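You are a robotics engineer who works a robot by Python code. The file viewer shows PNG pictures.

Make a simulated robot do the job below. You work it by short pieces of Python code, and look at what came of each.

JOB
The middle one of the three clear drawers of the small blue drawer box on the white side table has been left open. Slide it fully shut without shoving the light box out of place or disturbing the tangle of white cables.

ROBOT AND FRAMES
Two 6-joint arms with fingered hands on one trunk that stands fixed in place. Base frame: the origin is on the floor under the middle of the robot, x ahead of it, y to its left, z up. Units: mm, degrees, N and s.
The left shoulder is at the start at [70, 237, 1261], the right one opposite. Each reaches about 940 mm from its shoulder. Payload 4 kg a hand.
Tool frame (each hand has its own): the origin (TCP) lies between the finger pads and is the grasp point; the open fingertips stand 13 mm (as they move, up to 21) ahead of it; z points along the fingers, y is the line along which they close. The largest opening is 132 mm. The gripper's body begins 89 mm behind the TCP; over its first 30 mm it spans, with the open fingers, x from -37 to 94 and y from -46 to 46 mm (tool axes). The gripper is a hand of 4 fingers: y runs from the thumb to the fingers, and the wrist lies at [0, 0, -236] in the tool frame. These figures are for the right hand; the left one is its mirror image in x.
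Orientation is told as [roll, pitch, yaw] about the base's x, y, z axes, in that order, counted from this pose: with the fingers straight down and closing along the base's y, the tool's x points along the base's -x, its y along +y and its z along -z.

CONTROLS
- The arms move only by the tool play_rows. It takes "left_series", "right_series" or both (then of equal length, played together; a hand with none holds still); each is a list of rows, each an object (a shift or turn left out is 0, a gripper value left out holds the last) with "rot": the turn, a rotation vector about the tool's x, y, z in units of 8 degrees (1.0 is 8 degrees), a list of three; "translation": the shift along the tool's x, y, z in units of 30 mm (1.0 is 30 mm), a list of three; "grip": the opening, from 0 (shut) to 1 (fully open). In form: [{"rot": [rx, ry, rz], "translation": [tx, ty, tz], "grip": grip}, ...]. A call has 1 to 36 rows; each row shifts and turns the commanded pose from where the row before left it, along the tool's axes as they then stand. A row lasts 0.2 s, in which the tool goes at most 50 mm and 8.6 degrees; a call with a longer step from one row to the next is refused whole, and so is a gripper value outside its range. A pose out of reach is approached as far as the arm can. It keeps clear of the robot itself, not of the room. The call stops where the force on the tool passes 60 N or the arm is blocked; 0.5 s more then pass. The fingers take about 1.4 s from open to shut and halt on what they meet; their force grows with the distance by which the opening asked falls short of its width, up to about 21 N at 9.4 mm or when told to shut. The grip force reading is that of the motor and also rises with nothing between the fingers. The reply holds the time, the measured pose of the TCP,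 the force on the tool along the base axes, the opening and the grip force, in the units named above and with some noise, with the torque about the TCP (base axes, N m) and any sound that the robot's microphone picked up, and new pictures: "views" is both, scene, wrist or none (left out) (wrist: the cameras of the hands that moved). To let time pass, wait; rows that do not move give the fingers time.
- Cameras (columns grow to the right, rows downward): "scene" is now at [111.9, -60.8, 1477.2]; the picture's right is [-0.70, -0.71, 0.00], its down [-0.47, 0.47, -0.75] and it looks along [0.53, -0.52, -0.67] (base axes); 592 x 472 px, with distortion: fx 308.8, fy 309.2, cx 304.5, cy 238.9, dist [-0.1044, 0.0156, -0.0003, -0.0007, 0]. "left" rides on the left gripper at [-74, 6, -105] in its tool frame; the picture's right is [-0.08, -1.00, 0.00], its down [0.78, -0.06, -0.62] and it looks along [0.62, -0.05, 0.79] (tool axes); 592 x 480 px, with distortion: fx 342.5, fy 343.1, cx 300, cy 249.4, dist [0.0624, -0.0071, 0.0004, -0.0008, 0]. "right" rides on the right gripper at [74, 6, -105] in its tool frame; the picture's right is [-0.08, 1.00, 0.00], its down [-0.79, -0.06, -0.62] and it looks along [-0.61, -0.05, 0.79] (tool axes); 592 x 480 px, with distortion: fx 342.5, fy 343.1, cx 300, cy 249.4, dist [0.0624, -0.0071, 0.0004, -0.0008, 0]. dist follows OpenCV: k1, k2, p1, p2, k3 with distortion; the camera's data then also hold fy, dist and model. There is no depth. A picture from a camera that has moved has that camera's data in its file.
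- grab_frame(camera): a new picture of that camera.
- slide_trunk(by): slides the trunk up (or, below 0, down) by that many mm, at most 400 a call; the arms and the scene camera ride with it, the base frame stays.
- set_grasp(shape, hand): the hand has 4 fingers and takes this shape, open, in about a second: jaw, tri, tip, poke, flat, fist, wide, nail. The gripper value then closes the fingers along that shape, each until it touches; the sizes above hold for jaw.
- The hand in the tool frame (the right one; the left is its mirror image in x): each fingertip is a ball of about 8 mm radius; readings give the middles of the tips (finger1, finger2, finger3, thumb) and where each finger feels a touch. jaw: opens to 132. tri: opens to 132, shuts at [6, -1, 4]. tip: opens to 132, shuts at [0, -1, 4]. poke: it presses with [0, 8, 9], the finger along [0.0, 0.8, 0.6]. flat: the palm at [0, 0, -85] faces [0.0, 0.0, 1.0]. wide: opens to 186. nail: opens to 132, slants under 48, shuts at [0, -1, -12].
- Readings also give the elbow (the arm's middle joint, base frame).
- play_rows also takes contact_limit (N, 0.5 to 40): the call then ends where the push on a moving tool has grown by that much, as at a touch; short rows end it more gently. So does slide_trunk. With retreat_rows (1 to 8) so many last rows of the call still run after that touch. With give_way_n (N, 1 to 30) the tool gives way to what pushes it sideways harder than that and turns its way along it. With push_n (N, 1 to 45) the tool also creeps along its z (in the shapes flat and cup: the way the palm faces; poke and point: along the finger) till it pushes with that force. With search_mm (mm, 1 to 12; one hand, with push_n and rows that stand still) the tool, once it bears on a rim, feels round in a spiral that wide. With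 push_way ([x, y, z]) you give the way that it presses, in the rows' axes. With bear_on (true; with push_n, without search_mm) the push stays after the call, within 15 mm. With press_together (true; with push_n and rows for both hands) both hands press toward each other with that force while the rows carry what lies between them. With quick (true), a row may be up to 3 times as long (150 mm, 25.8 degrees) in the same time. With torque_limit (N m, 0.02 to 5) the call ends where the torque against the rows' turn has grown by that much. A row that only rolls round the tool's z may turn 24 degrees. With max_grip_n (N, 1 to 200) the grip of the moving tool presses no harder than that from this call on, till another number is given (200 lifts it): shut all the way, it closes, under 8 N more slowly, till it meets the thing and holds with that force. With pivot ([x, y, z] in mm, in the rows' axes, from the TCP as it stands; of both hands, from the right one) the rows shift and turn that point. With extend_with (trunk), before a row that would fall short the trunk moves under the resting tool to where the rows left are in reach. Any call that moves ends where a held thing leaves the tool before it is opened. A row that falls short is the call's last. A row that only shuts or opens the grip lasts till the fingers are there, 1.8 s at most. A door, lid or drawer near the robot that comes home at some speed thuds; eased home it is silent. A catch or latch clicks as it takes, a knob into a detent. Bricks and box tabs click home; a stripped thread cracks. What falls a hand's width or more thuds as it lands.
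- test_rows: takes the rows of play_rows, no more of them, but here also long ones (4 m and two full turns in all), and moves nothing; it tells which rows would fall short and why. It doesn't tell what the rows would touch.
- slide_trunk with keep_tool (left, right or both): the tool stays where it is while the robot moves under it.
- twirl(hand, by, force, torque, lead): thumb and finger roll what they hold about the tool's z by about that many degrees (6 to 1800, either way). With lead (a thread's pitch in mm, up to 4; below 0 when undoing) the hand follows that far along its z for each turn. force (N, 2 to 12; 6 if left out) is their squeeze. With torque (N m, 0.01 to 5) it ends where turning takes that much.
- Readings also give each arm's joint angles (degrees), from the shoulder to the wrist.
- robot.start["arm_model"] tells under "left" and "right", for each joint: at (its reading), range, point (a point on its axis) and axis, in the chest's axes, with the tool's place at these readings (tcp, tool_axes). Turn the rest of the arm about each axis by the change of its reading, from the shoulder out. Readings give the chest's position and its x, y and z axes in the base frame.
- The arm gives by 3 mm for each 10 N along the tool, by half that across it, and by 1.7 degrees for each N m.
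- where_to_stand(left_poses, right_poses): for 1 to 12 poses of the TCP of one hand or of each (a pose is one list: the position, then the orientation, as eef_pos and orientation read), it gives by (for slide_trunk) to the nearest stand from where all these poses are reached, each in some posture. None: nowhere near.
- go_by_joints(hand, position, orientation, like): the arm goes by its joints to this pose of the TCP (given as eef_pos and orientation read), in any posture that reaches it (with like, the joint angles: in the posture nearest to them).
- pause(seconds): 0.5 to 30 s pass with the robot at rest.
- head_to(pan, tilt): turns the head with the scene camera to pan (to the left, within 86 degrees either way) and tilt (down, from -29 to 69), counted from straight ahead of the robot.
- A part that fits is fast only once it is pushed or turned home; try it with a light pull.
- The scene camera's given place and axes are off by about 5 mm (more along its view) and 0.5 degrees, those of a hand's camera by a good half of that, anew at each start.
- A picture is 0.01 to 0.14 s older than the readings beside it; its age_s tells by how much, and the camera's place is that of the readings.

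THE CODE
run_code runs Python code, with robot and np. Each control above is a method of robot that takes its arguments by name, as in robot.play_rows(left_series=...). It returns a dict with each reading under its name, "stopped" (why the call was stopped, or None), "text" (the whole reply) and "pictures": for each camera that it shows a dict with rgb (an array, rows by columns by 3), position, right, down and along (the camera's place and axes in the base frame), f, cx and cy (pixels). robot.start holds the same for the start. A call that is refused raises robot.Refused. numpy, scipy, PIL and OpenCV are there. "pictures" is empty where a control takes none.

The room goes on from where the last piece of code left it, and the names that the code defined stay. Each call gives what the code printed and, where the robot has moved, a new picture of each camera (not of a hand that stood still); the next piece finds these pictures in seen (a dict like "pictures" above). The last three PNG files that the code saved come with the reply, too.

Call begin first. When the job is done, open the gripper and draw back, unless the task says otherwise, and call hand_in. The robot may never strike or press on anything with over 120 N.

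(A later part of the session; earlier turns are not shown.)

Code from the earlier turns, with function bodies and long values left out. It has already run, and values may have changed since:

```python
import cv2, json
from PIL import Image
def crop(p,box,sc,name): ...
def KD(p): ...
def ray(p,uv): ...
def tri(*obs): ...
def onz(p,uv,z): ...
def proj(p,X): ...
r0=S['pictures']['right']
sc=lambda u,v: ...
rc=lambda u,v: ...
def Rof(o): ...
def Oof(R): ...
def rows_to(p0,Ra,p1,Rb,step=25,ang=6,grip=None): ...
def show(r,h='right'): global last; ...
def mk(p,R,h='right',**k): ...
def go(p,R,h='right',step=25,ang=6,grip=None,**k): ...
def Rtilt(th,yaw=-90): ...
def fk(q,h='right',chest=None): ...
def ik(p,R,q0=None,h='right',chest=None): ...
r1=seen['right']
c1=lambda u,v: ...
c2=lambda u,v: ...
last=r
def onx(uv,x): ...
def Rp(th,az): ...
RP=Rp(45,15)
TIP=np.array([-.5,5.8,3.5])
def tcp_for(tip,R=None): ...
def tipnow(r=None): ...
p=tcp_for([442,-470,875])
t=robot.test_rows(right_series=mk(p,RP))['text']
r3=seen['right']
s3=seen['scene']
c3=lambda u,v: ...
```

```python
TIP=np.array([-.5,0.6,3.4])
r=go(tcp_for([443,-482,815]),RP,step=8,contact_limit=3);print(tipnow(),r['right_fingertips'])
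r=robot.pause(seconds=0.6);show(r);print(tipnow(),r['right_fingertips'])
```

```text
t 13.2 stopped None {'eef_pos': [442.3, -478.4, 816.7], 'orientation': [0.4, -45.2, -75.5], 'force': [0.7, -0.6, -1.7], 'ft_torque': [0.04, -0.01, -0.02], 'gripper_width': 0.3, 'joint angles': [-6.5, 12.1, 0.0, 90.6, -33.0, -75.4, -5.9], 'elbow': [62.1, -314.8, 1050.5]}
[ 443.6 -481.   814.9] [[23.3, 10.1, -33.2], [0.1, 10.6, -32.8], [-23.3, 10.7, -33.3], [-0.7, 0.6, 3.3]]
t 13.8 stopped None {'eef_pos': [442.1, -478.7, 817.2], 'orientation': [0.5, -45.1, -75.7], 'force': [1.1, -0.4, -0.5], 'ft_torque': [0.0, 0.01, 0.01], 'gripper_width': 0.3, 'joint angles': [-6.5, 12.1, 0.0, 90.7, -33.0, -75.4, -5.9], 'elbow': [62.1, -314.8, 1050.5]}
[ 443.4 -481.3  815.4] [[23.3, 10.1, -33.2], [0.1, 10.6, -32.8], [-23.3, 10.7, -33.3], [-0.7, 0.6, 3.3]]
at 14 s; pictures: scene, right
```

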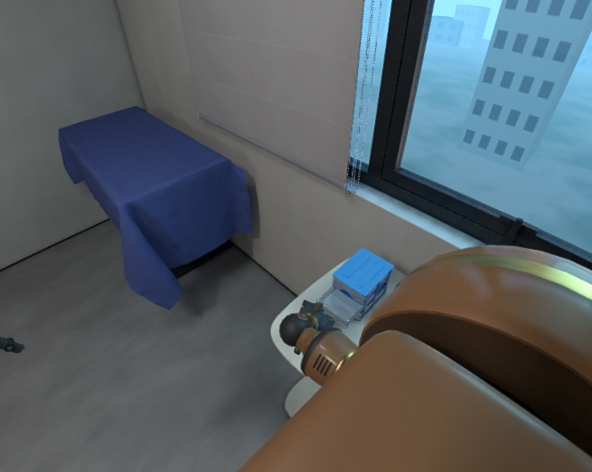

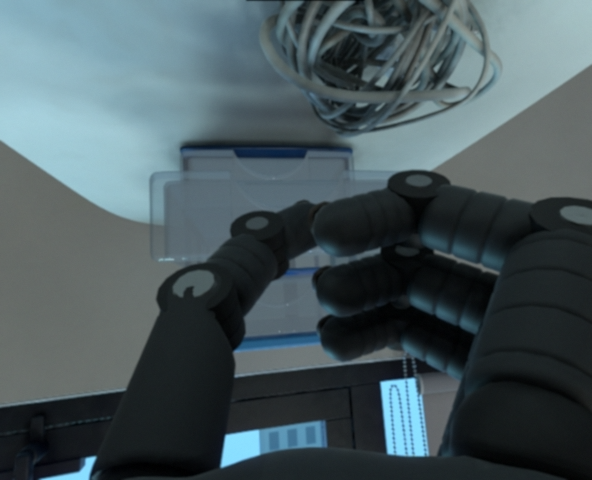

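```python
def boxtop(p):
    a=p['rgb'].astype(float)
    m=((a[...,2]>165)&(a[...,2]-a[...,0]>110)).astype(np.uint8)
    c=proj(p,[450,-665,876])[0]
    n,l,st,ce=cv2.connectedComponentsWithStats(m)
    i=l[int(c[1]),int(c[0])]
    return onz(p,ce[i],876),st[i,4],np.round(ce[i],2).tolist()
s4=seen['scene'];r4=seen['right']
print(boxtop(s3),boxtop(s4))
U=np.array([0.045,-1,0]);U/=np.linalg.norm(U)
def push(d,step=2.5,lim=4,dz=0):
    R=Rof(last['right_orientation']);n=int(np.ceil(abs(d)/step))
    rows=[{'translation':(R.T@(U*d+np.array([0,0,dz]))/n/30).tolist()}]*n+[{'translation':[0,0,0]}]*3
    r=robot.play_rows(right_series=rows,contact_limit=lim,views='both');show(r)
    print('tip',tipnow(),r['right_fingertips'],'box',boxtop(r['pictures']['scene']))
    print([l for l in r['text'].split('\n') if 'touch' in l or 'sound' in l or 'heard' in l])
    return r
r=push(30)
print(r['text'])
crop(r['pictures']['scene'],(280,230,420,350),7,'b.png')
```

```text
(array([ 457.1, -666.1,  876. ]), np.int32(1506), [363.03, 271.36]) (array([ 457.1, -666.3,  876. ]), np.int32(1503), [362.92, 271.25])
t 17.3 stopped None {'eef_pos': [444.5, -509.6, 817.3], 'orientation': [0.5, -45.2, -75.7], 'force': [0.4, 0.1, -0.6], 'ft_torque': [0.0, -0.01, -0.02], 'gripper_width': 0.3, 'joint angles': [-6.1, 16.2, 0.0, 89.1, -29.1, -74.3, -5.4], 'elbow': [63.3, -336.0, 1052.9]}
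tip [ 445.8 -512.2  815.5] [[23.3, 10.1, -33.2], [0.1, 10.6, -32.8], [-23.3, 10.7, -33.3], [-0.7, 0.6, 3.3]] box (array([ 457.1, -666. ,  876. ]), np.int32(1502), [362.82, 271.28])
[]
t: 17.3
left_eef_pos: [699.3, 236.0, 1089.9]
left_orientation: [0.1, 0.1, -0.1]
left_force: [0.5, 0.1, 0.1]
left_mean force: [-0.07, -0.04, -0.14]
left_ft_torque: [-0.04, -0.02, 0.04]
left_gripper_width: 131.8
left_gripper_force: 0.0
left_shape: jaw
left_fingertips: [[-22.9, 74.7, 4.7], [0.4, 73.5, 4.5], [23.3, 74.3, 5.1], [-0.1, -75.9, 3.3]]
left_joint angles: [53.2, 0.0, 0.0, 61.8, 0.0, -115.0, 90.0]
left_elbow: [377.0, 238.1, 1209.9]
right_eef_pos: [444.5, -509.6, 817.3]
right_orientation: [0.5, -45.2, -75.7]
right_force: [0.4, 0.1, -0.6]
right_mean force: [-0.02, 0.19, -0.06]
right_ft_torque: [0.0, -0.01, -0.02]
right_gripper_width: 0.3
right_gripper_force: 0.1
right_shape: poke
right_fingertips: [[23.3, 10.1, -33.2], [0.1, 10.6, -32.8], [-23.3, 10.7, -33.3], [-0.7, 0.6, 3.3]]
right_joint angles: [-6.1, 16.2, 0.0, 89.1, -29.1, -74.3, -5.4]
right_elbow: [63.3, -336.0, 1052.9]
right joints allow a turn about the tool's z of: [170.0, -160.0]
trunk travel left (down, up): [-884.0, 56.0]
chest position: [0.7, 0.7, 1400.3]
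chest axes: [[1.0, 0.0002, -0.0003], [-0.0002, 1.0, 0.0], [0.0003, 0.0, 1.0]]
head pan, tilt: [-44.6, 41.8]
at 17 s; pictures: scene, right, b.png
```

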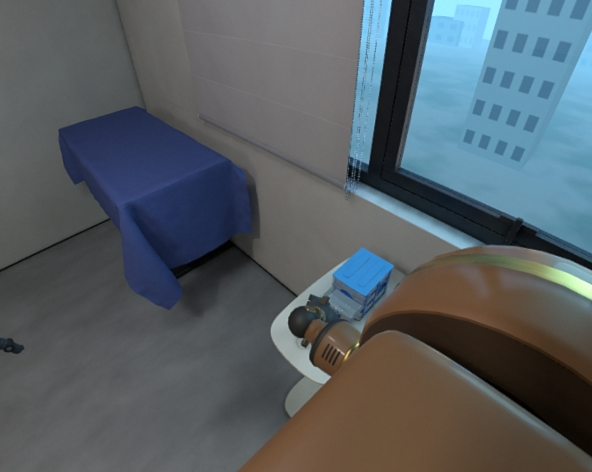

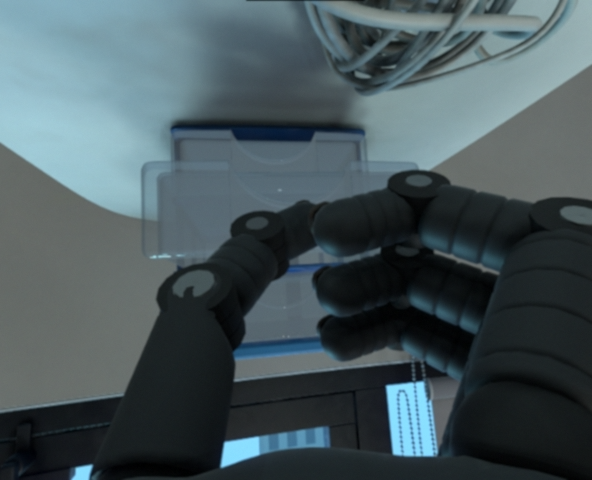

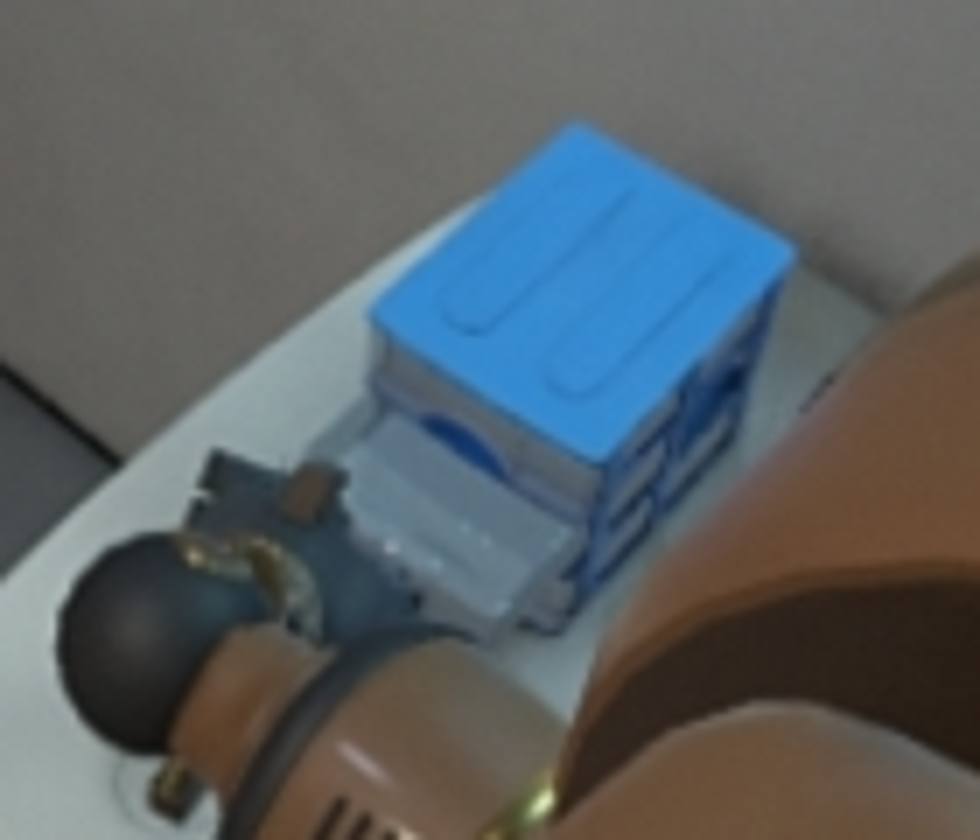

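```python
b0=boxtop(s4)[0]
for i in range(2):
    r=push(24,lim=3);print('mean',r.get('right_mean force'))
    if r['stopped'] or np.linalg.norm(boxtop(r['pictures']['scene'])[0]-b0)>2.5: break
crop(r['pictures']['scene'],(280,230,420,350),7,'b.png')
crop(r['pictures']['right'],(100,40,460,400),3,'a.png')
```

```text
t 20.1 stopped None {'eef_pos': [445.9, -532.8, 817.4], 'orientation': [0.5, -45.2, -75.7], 'force': [-0.6, -0.4, 0.2], 'ft_torque': [0.02, 0.03, 0.01], 'gripper_width': 0.3, 'joint angles': [-5.6, 19.3, 0.0, 87.5, -26.0, -73.1, -5.1], 'elbow': [66.7, -355.1, 1061.9]}
tip [ 447.2 -535.4  815.6] [[23.3, 10.1, -33.2], [0.1, 10.6, -32.8], [-23.3, 10.7, -33.3], [-0.7, 0.6, 3.3]] box (array([ 457.1, -666. ,  876. ]), np.int32(1506), [362.83, 271.28])
[]
mean [-0.39, 0.0, 0.01]
t 22.9 stopped None {'eef_pos': [448.2, -556.4, 816.6], 'orientation': [0.5, -45.2, -75.7], 'force': [0.4, 0.8, 0.3], 'ft_torque': [0.03, 0.0, -0.01], 'gripper_width': 0.3, 'joint angles': [-5.2, 22.3, 0.0, 85.6, -23.2, -71.6, -4.7], 'elbow': [71.7, -371.6, 1066.8]}
tip [ 449.5 -559.   814.8] [[23.3, 10.1, -33.2], [0.1, 10.6, -32.8], [-23.3, 10.7, -33.3], [-0.7, 0.6, 3.3]] box (array([ 457.1, -666.2,  876. ]), np.int32(1504), [362.87, 271.26])
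[]
mean [0.01, 0.05, 0.32]
at 23 s; pictures: scene, right, b.png, a.png
```

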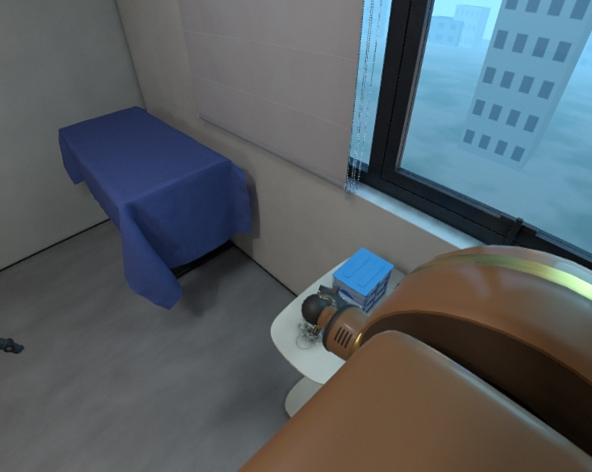

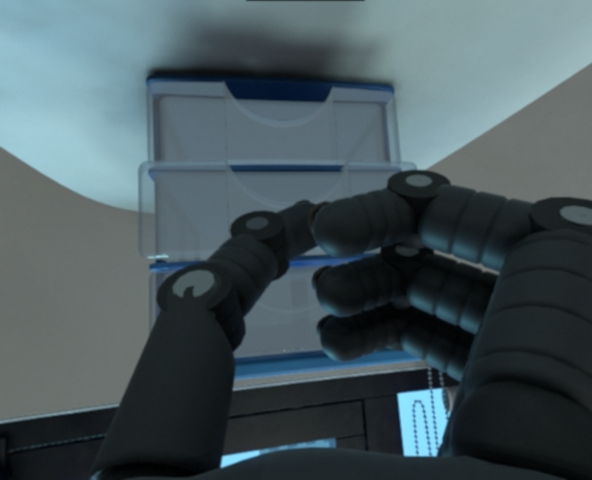

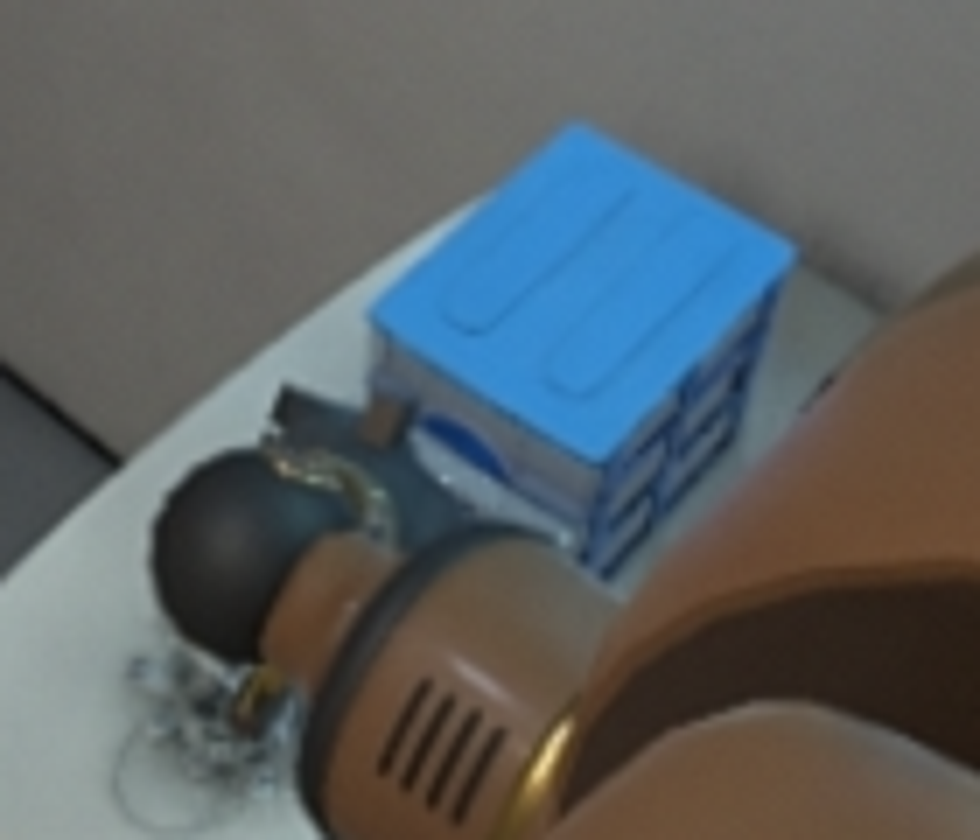

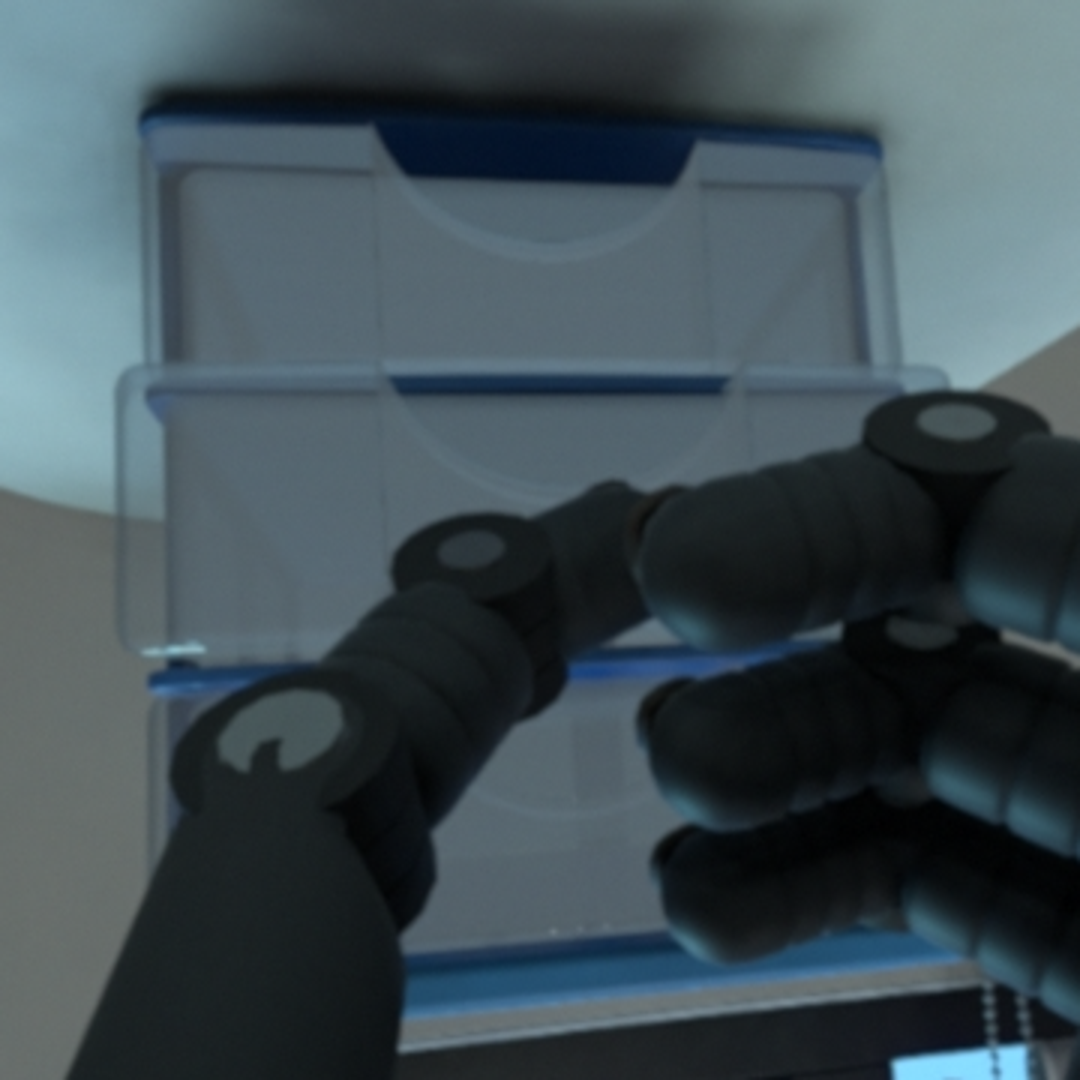

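```python
def fine(d):
    r=push(d,step=1.0,lim=2.5)
    q=robot.pause(seconds=1.2)
    f=np.array(q.get('right_mean force',q['right_force']))
    print('   mean force',f.tolist(),'tip',tipnow(q),[l for l in (r['text']+q['text']).split('\n') if not l.startswith(('left_','right_','chest','head','trunk','t:','right joints'))])
    return r,f
hist=[]
for d in (9,2,2,2):
    r,f=fine(d);hist.append(r)
    if r['stopped'] or f[1]>0.8 or np.linalg.norm(boxtop(r['pictures']['scene'])[0]-b0)>1.0: break
crop(r['pictures']['scene'],(280,230,420,350),7,'b.png')
crop(r['pictures']['right'],(100,40,460,400),3,'a.png')
```

```text
t 25.5 stopped None {'eef_pos': [447.7, -565.8, 817.5], 'orientation': [0.5, -45.2, -75.7], 'force': [0.7, -0.2, 0.0], 'ft_torque': [0.0, -0.02, 0.04], 'gripper_width': 0.3, 'joint angles': [-5.0, 23.5, 0.0, 84.8, -22.0, -70.9, -4.7], 'elbow': [72.8, -377.4, 1071.5]}
tip [ 449.  -568.4  815.7] [[23.3, 10.1, -33.2], [0.1, 10.6, -32.8], [-23.3, 10.7, -33.3], [-0.7, 0.6, 3.3]] box (array([ 457.1, -666.3,  876. ]), np.int32(1502), [362.91, 271.27])
[]
   mean force [-0.06, 0.11, -0.11] tip [ 449.  -569.2  816.9] []
t 27.9 stopped None {'eef_pos': [448.2, -568.0, 818.2], 'orientation': [0.5, -45.2, -75.7], 'force': [0.0, -0.1, 0.0], 'ft_torque': [0.01, 0.01, -0.04], 'gripper_width': 0.3, 'joint angles': [-4.9, 23.6, 0.0, 84.6, -21.9, -70.9, -4.6], 'elbow': [73.9, -380.6, 1070.6]}
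tip [ 449.5 -570.6  816.4] [[23.3, 10.1, -33.2], [0.1, 10.6, -32.8], [-23.3, 10.7, -33.3], [-0.7, 0.6, 3.3]] box (array([ 457.1, -666.3,  876. ]), np.int32(1499), [362.89, 271.27])
[]
   mean force [-0.04, 0.22, 0.04] tip [ 450.  -570.6  816.2] []
t 31.1 stopped None {'eef_pos': [446.2, -571.5, 817.3], 'orientation': [0.5, -45.2, -75.7], 'force': [-0.3, -1.0, -0.1], 'ft_torque': [0.01, 0.03, 0.0], 'gripper_width': 0.3, 'joint angles': [-5.0, 24.1, 0.0, 84.5, -21.5, -70.6, -4.6], 'elbow': [74.7, -385.0, 1072.9]}
tip [ 447.5 -574.1  815.5] [[23.3, 10.1, -33.2], [0.1, 10.6, -32.8], [-23.3, 10.7, -33.3], [-0.7, 0.6, 3.3]] box (array([ 457.2, -666.5,  876. ]), np.int32(1498), [362.79, 271.21])
[]
   mean force [0.19, 0.15, -0.32] tip [ 446.5 -574.   816.2] []
t 34.1 stopped None {'eef_pos': [448.0, -571.6, 816.9], 'orientation': [0.5, -45.2, -75.6], 'force': [-0.2, -0.3, 0.2], 'ft_torque': [0.0, 0.01, -0.02], 'gripper_width': 0.3, 'joint angles': [-4.8, 24.1, 0.0, 84.2, -21.4, -70.5, -4.6], 'elbow': [76.7, -380.6, 1070.8]}
tip [ 449.1 -573.6  815. ] [[23.3, 10.1, -33.2], [0.1, 10.6, -32.8], [-23.3, 10.7, -33.3], [-0.2, 0.5, 2.9]] box (array([ 457.2, -667.2,  876. ]), np.int32(1497), [363.03, 271.08])
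[]
   mean force [0.14, -0.12, -0.31] tip [ 449.1 -573.5  814.9] []
at 35 s; pictures: scene, right, b.png, a.png
```

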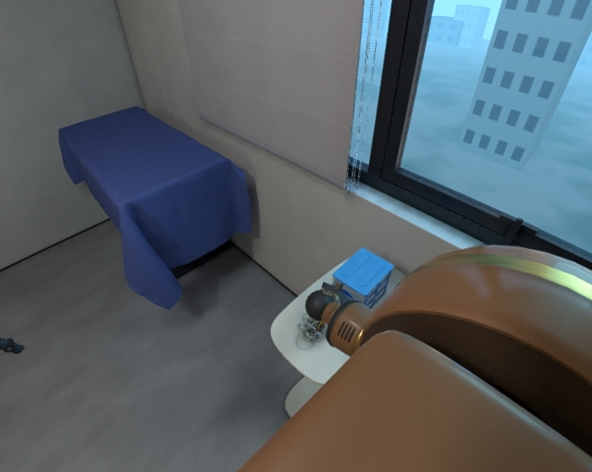

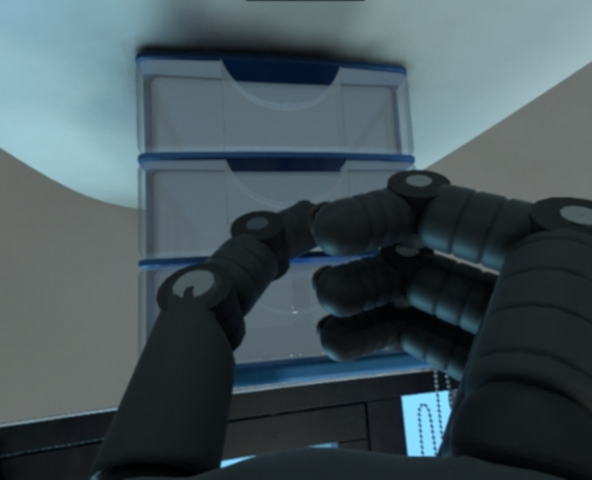

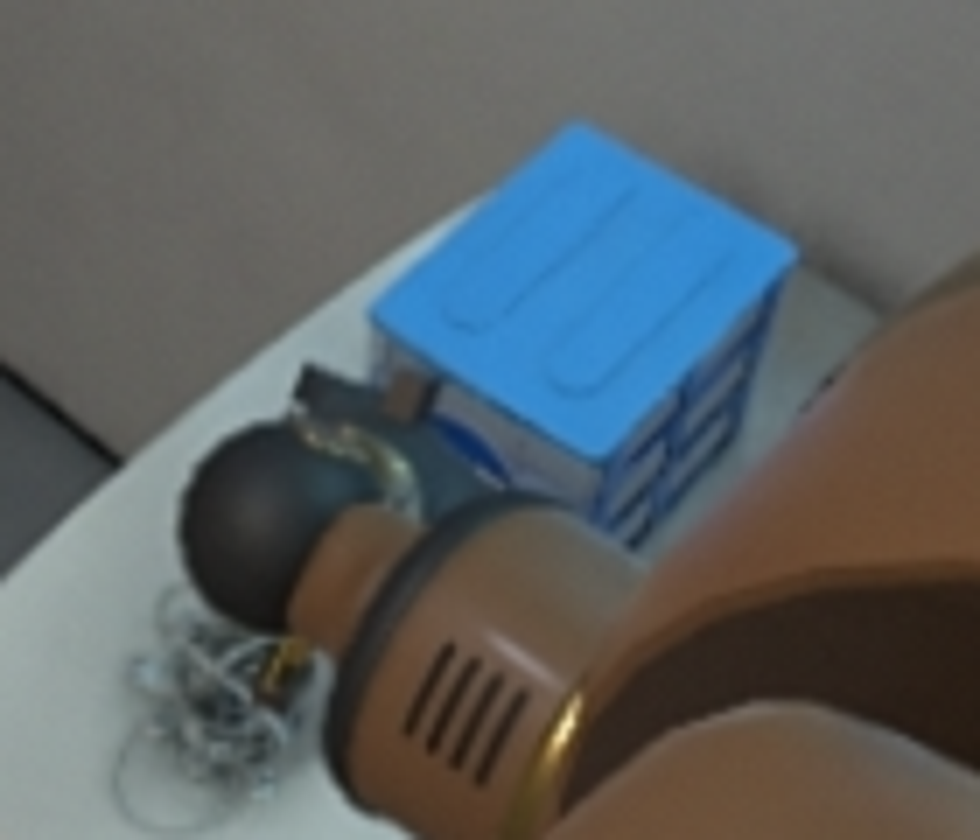

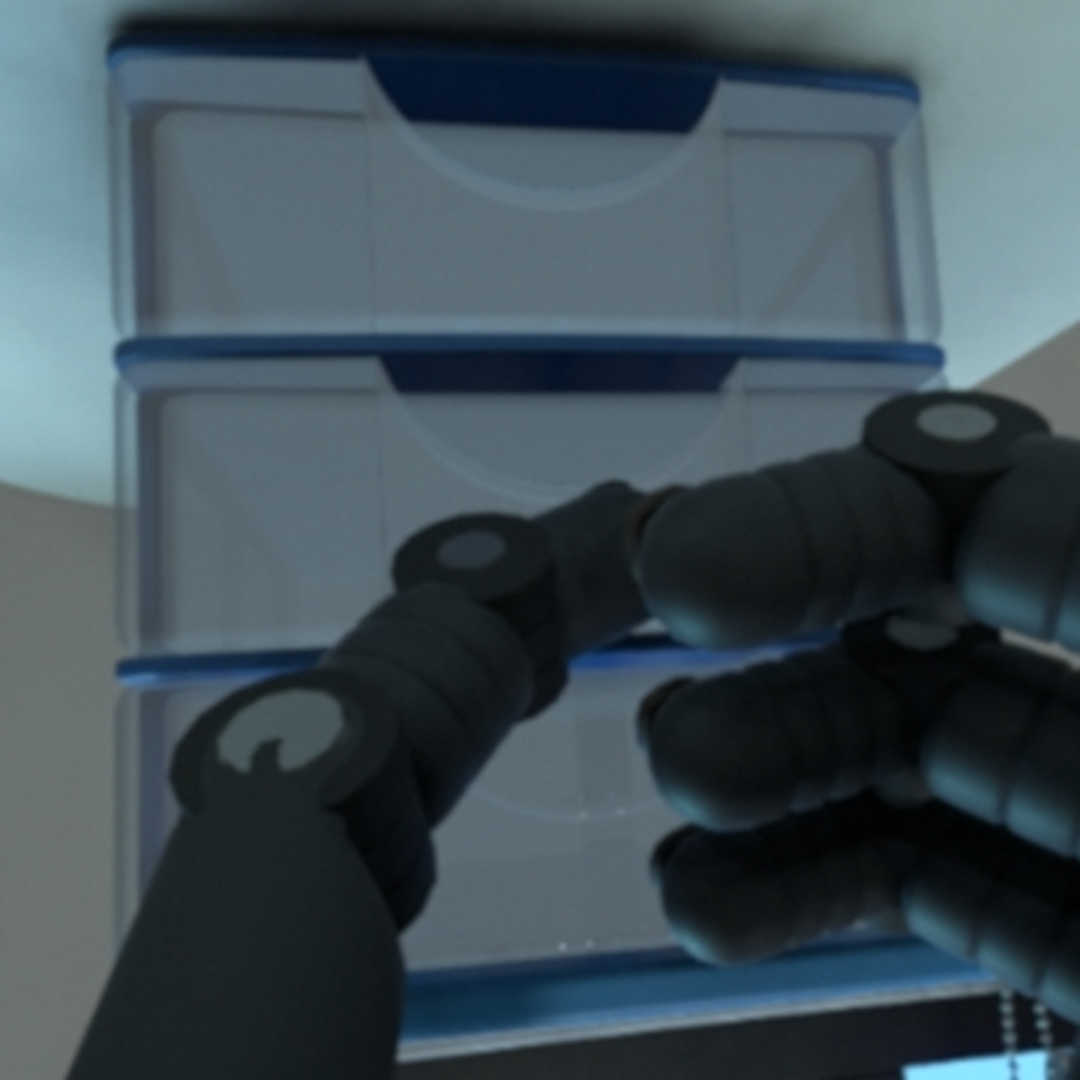

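```python
ims=[]
for h in hist:
    a=h['pictures']['right']['rgb']
    ims.append(np.hstack([a[45:185,125:245],a[45:185,320:430]]))
im=np.vstack([np.hstack(ims[:2]),np.hstack(ims[2:])]).astype(np.uint8)
Image.fromarray(im).resize((im.shape[1]*3,im.shape[0]*3),Image.BICUBIC).save('a.png')
def shift(a,b,box):
    x0,y0,x1,y1=box
    A=cv2.cvtColor(a.astype(np.uint8),cv2.COLOR_RGB2GRAY).astype(np.float32);B=cv2.cvtColor(b.astype(np.uint8),cv2.COLOR_RGB2GRAY).astype(np.float32)
    W=np.array([[1,0,x0],[0,1,y0]],np.float32)
    _,W=cv2.findTransformECC(A[y0:y1,x0:x1],B,W,cv2.MOTION_TRANSLATION)
    return np.round(W[:,2]-[x0,y0],2).tolist()
ref=hist[-1]['pictures']['right']['rgb']
for h in hist:
    b=h['pictures']['right']['rgb']
    print('box L',shift(ref,b,(125,40,170,90)),'box R',shift(ref,b,(380,52,425,100)))
for h in hist:
    b=h['pictures']['scene']['rgb']
    print('scene box',shift(s4['rgb'],b,(345,243,398,285)),'bg',shift(s4['rgb'],b,(150,130,280,260)))
```

```text
box L [2.91, 8.08] box R [-4.69, 6.62]
box L [2.16, 5.68] box R [-3.44, 4.4]
box L [2.28, 1.47] box R [0.93, 0.88]
box L [-0.01, 0.01] box R [0.01, -0.0]
scene box [0.03, -0.03] bg [-0.05, 0.04]
scene box [0.01, -0.09] bg [0.04, 0.04]
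scene box [-0.13, -0.06] bg [-0.09, 0.07]
scene box [0.09, -0.18] bg [0.06, 0.03]
at 35 s; pictures: a.png
```

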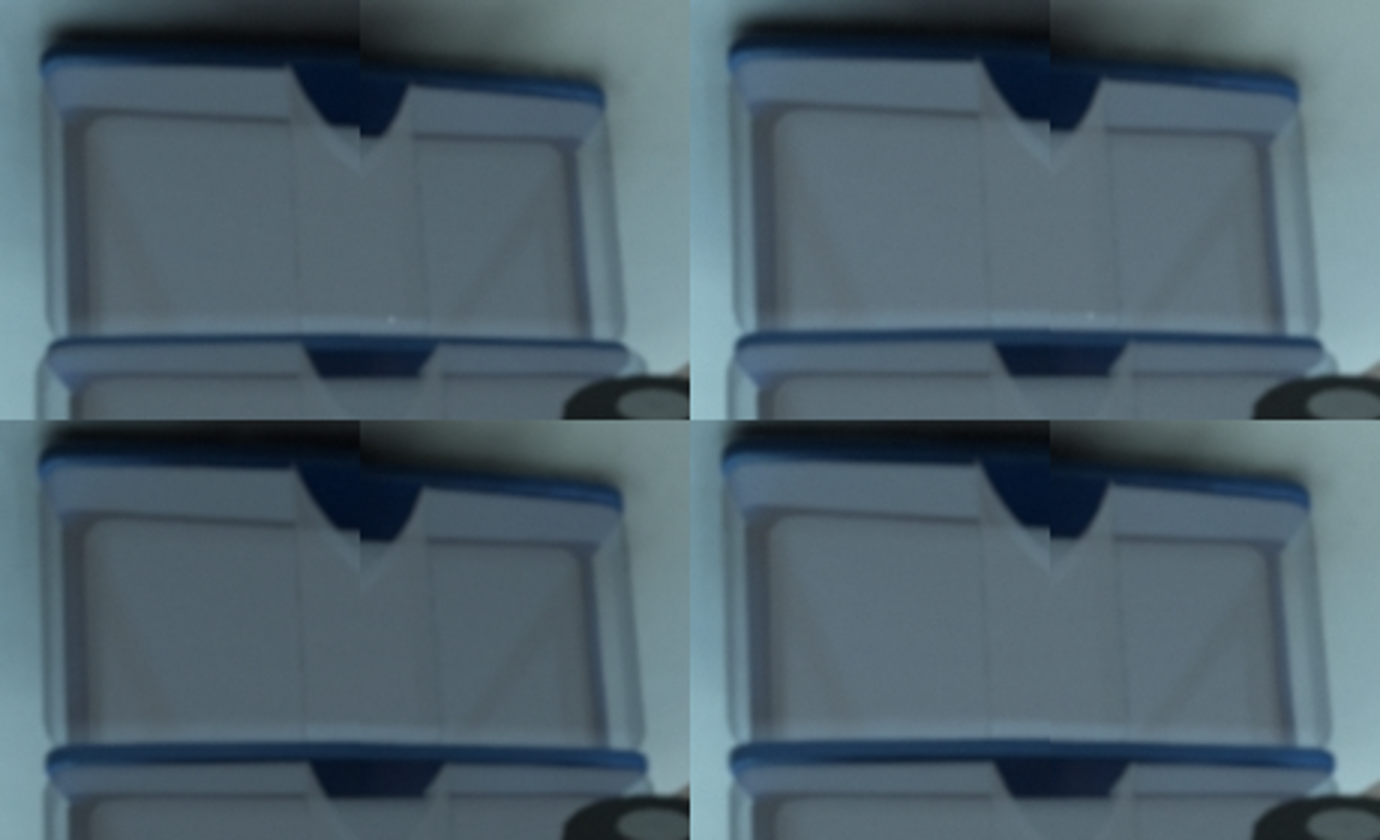

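```python
r,f=fine(1.5);hist.append(r)
b=r['pictures']['right']['rgb']
print('box L',shift(ref,b,(125,40,170,90)),'box R',shift(ref,b,(380,52,425,100)))
b=r['pictures']['scene']['rgb']
print('scene box',shift(s4['rgb'],b,(345,243,398,285)),'bg',shift(s4['rgb'],b,(150,130,280,260)))
crop(r['pictures']['right'],(100,40,460,400),3,'a.png')
```

```text
t 36.6 stopped None {'eef_pos': [448.3, -572.6, 817.3], 'orientation': [0.5, -45.2, -75.6], 'force': [0.1, -0.3, 0.7], 'ft_torque': [-0.01, 0.05, 0.01], 'gripper_width': 0.3, 'joint angles': [-4.7, 24.2, 0.0, 84.0, -21.3, -70.3, -4.7], 'elbow': [76.9, -384.7, 1070.8]}
tip [ 449.4 -574.6  815.4] [[23.3, 10.1, -33.2], [0.1, 10.6, -32.8], [-23.3, 10.7, -33.3], [-0.2, 0.5, 2.9]] box (array([ 456.8, -669.2,  876. ]), np.int32(1500), [363.3, 270.77])
[]
   mean force [0.17, 0.1, -0.33] tip [ 448.2 -574.9  816.3] []
box L [-1.4, 1.5] box R [-2.19, 1.21]
scene box [0.34, -0.51] bg [-0.17, 0.08]
at 38 s; pictures: scene, a.png
```

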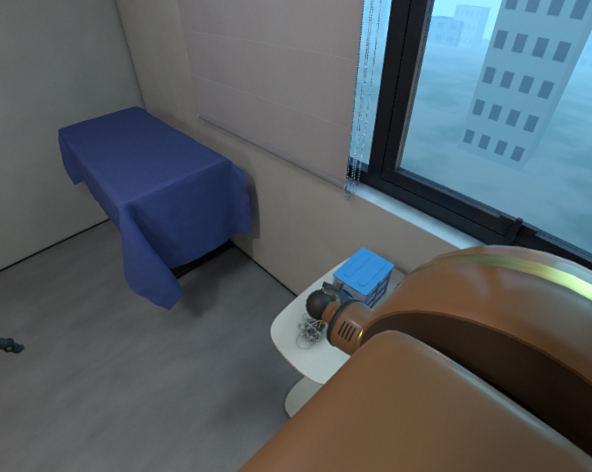

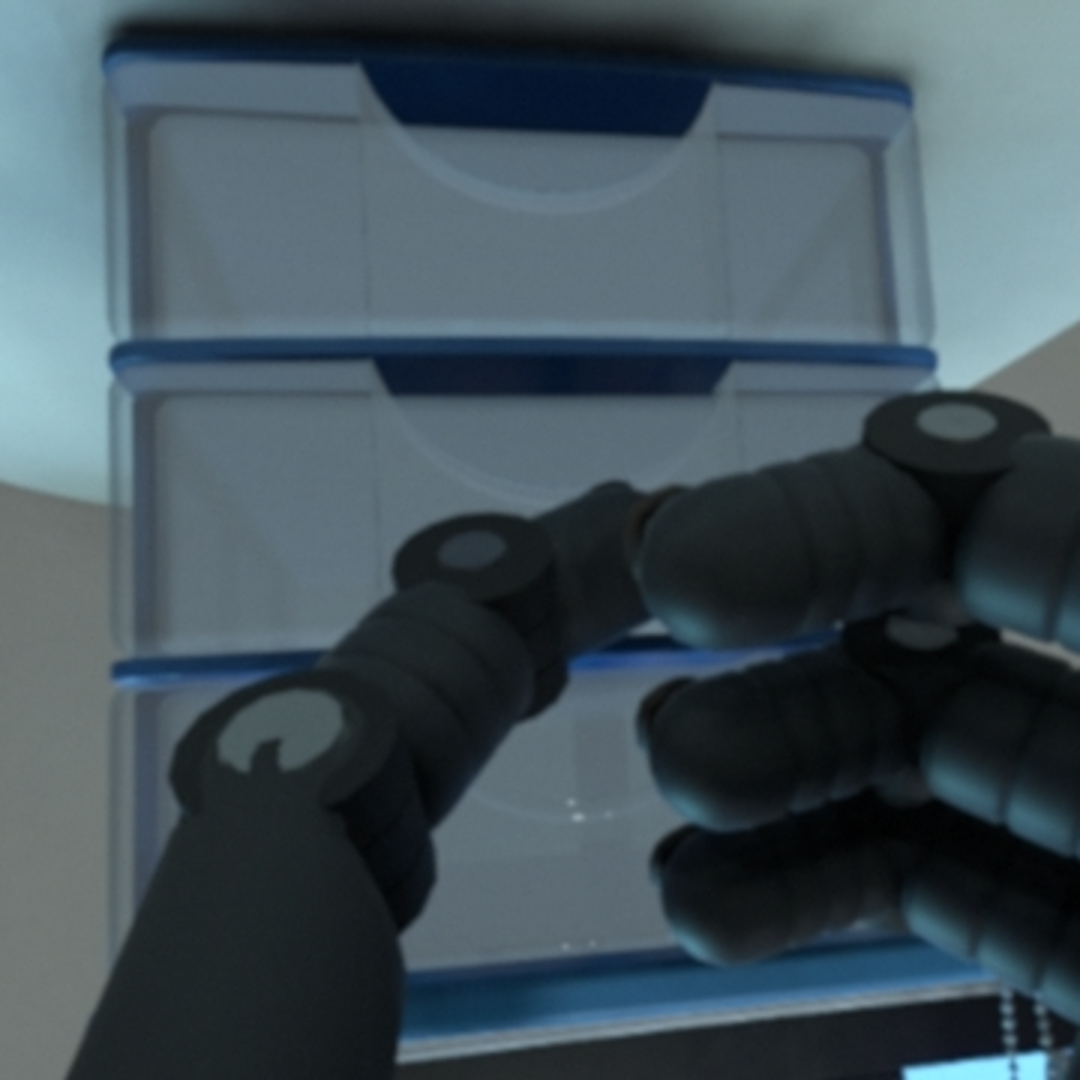

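```python
p=np.array(last['right_eef_pos'])
Rc=Rof(last['right_orientation'])
r=go(p-U*20+[0,0,3],Rc,step=5)
r=go(tcp_for([442,-480,890]),RP,step=12,views='both')
crop(r['pictures']['right'],(150,30,430,290),4,'a.png')
print(boxtop(r['pictures']['scene']))
```

```text
t 39.3 stopped None {'eef_pos': [446.7, -555.1, 820.0], 'orientation': [0.3, -45.3, -75.7], 'force': [-0.3, -0.7, 0.6], 'ft_torque': [-0.04, 0.01, 0.01], 'gripper_width': 0.3, 'joint angles': [-5.4, 22.3, 0.0, 86.3, -23.1, -72.3, -4.8], 'elbow': [71.2, -372.6, 1066.9]}
t 41.6 stopped None {'eef_pos': [439.2, -476.5, 891.8], 'orientation': [-0.2, -44.7, -74.8], 'force': [0.3, 0.5, 0.5], 'ft_torque': [0.0, 0.01, -0.01], 'gripper_width': 0.3, 'joint angles': [-7.9, 15.1, 0.0, 104.7, -28.8, -86.6, -12.5], 'elbow': [52.4, -328.9, 1055.5]}
(array([ 456.5, -669.5,  876. ]), np.int32(1505), [363.35, 270.73])
at 42 s; pictures: scene, right, a.png
```

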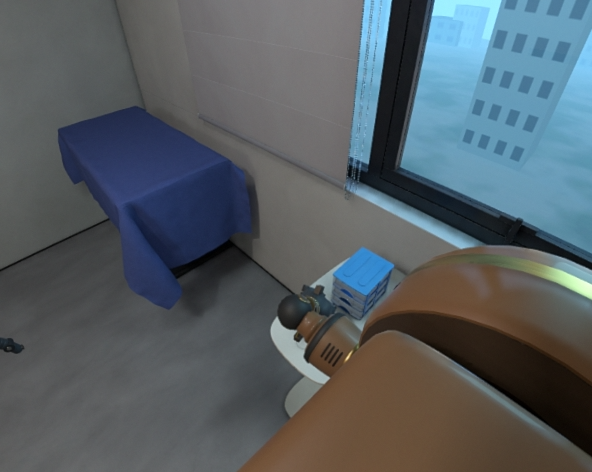

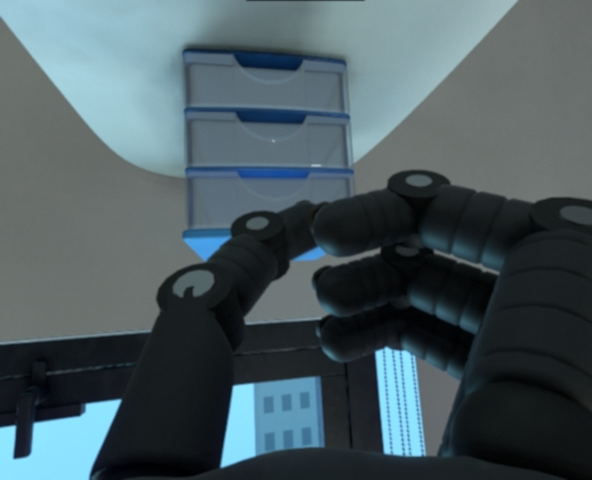

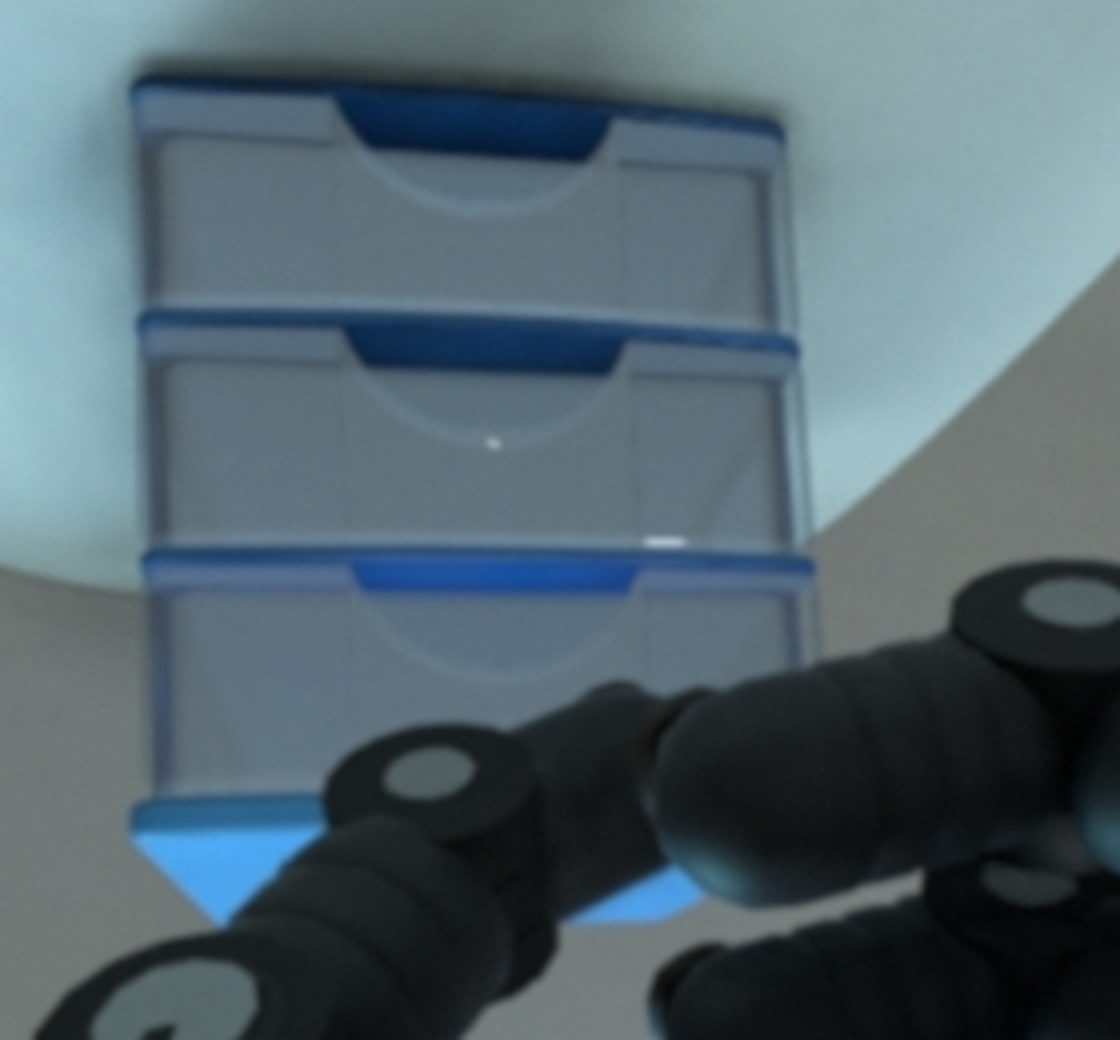

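```python
p=np.array([430.3,-469,1026.5])
t=robot.test_rows(right_series=mk(p,Rof([0,0,0])))['text'];print(t)
if 'every row' in t:
    r=go(p,Rof([0,0,0]),step=15,ang=5)
    r=robot.set_grasp(shape='jaw',hand='right');show(r)
    r=robot.pause(seconds=2);show(r)
    g=robot.grab_frame(camera='right')['pictures']['right']
    im=np.vstack([r0['rgb'][:240,:450],g['rgb'][:240,:450]]).astype(np.uint8)
    Image.fromarray(im).resize((450*3,480*3),Image.BICUBIC).save('a.png')
    print('cable',shift(r0['rgb'],g['rgb'],(285,55,390,170)),'table edge',shift(r0['rgb'],g['rgb'],(370,130,450,220)),'box',shift(r0['rgb'],g['rgb'],(30,70,120,190)))
```

```text
every row is in reach
right fingertips at the last pose, as now bent (base frame): [[408.0, -457.0, 1061.0], [431.0, -457.0, 1061.0], [454.0, -457.0, 1061.0], [432.0, -468.0, 1025.0]]
t 45.7 stopped None {'eef_pos': [431.5, -469.0, 1027.2], 'orientation': [0.1, -0.1, 0.5], 'force': [-0.4, -1.0, 0.1], 'ft_torque': [0.02, 0.02, 0.0], 'gripper_width': 0.3, 'joint angles': [-0.8, 60.5, 0.0, 110.7, 61.9, -99.2, -72.3], 'elbow': [100.0, -548.6, 1223.3]}
t 46.6 stopped None {'eef_pos': [431.9, -469.0, 1027.1], 'orientation': [0.0, -0.2, 0.4], 'force': [0.0, -0.1, 0.6], 'ft_torque': [-0.02, -0.01, 0.0], 'gripper_width': 130.8, 'joint angles': [-0.7, 60.4, 0.0, 110.7, 61.8, -99.2, -72.2], 'elbow': [98.8, -548.8, 1224.5]}
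t 48.6 stopped None {'eef_pos': [431.5, -469.1, 1026.8], 'orientation': [0.0, -0.2, 0.4], 'force': [-0.2, 0.5, 0.4], 'ft_torque': [0.02, 0.01, 0.0], 'gripper_width': 131.2, 'joint angles': [-0.7, 60.3, 0.0, 110.8, 61.6, -99.3, -72.2], 'elbow': [97.5, -547.9, 1221.3]}
cable [0.47, -2.43] table edge [0.13, -1.98] box [-4.82, -4.87]
at 49 s; pictures: scene, right, a.png
```

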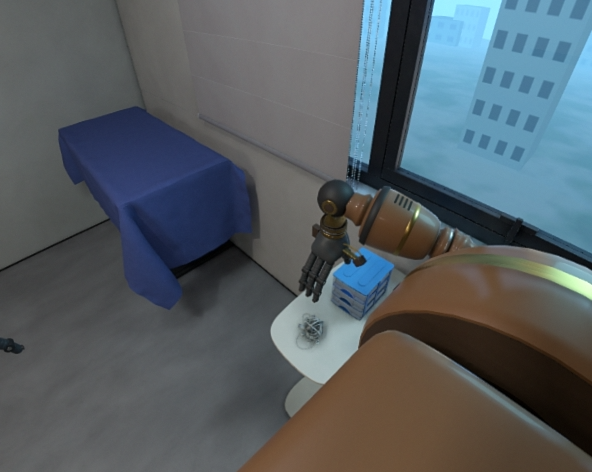

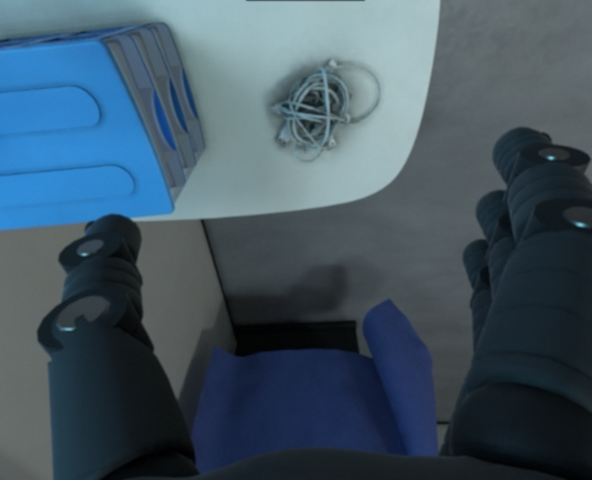

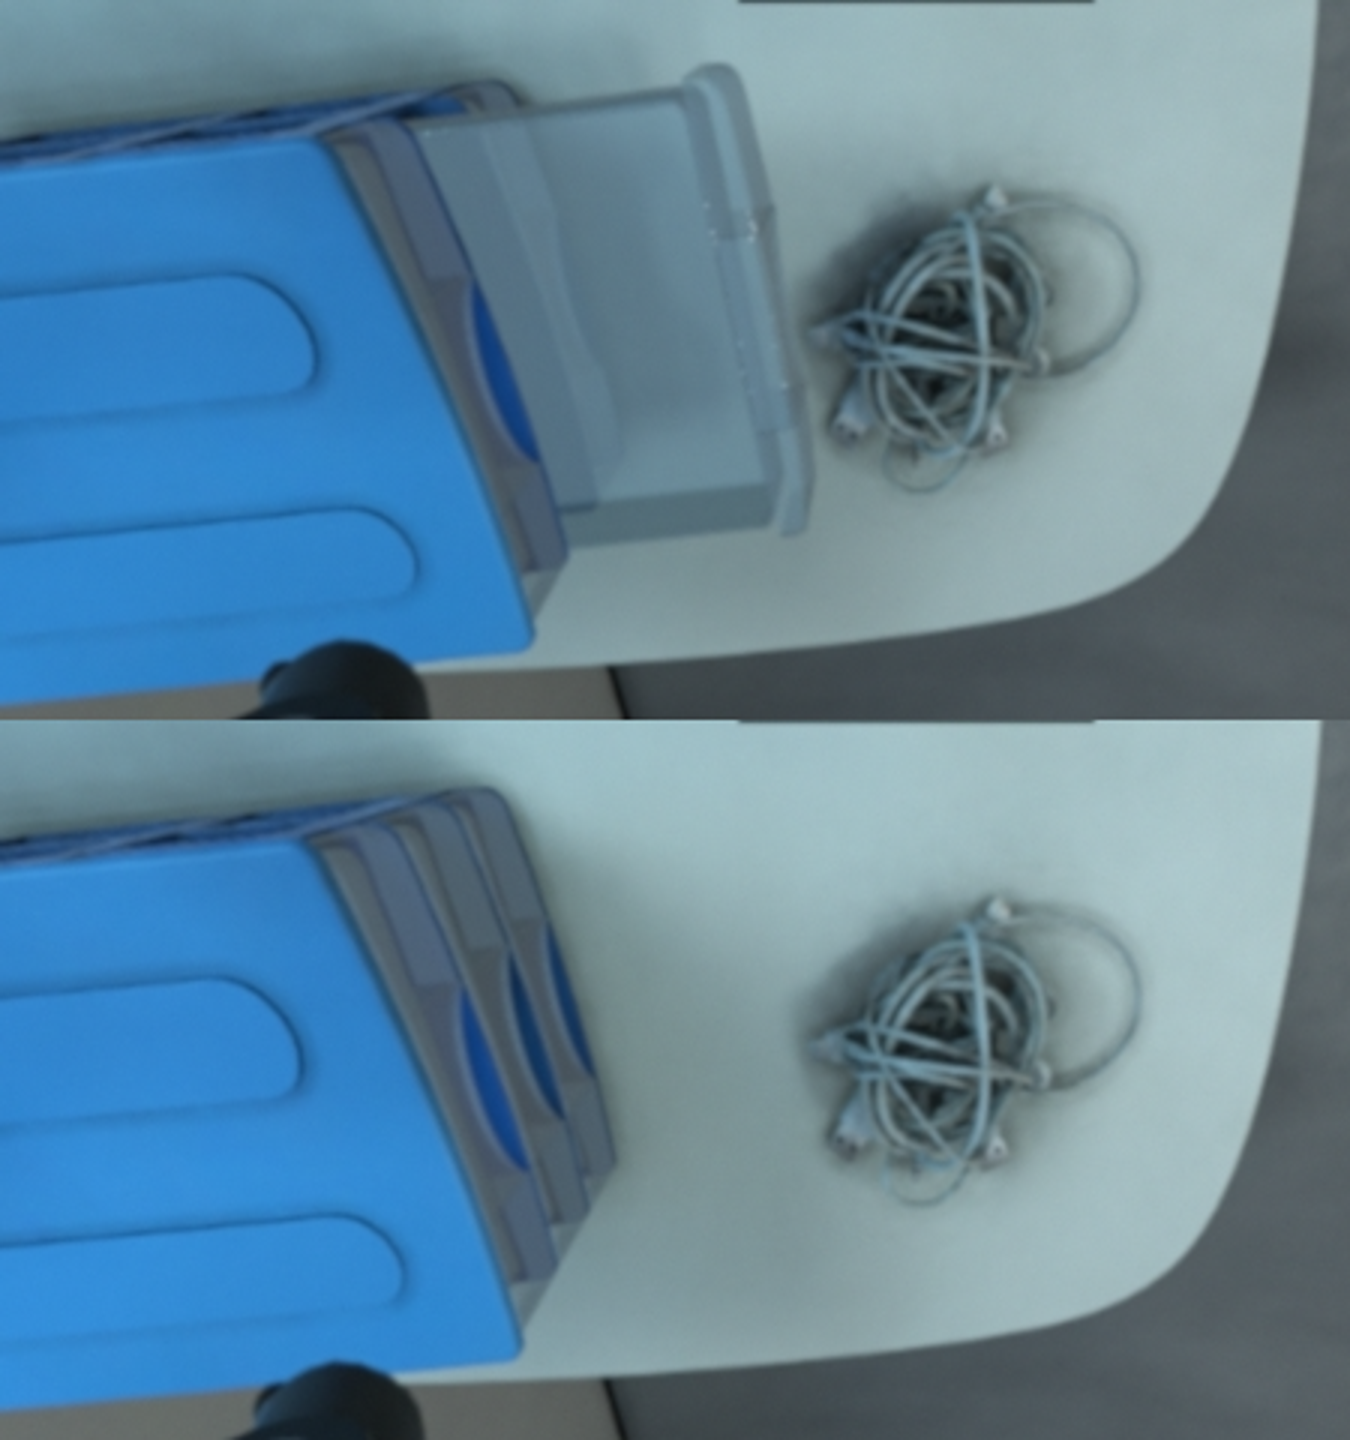

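Request:
hand_in()

```text
Handed in.
```

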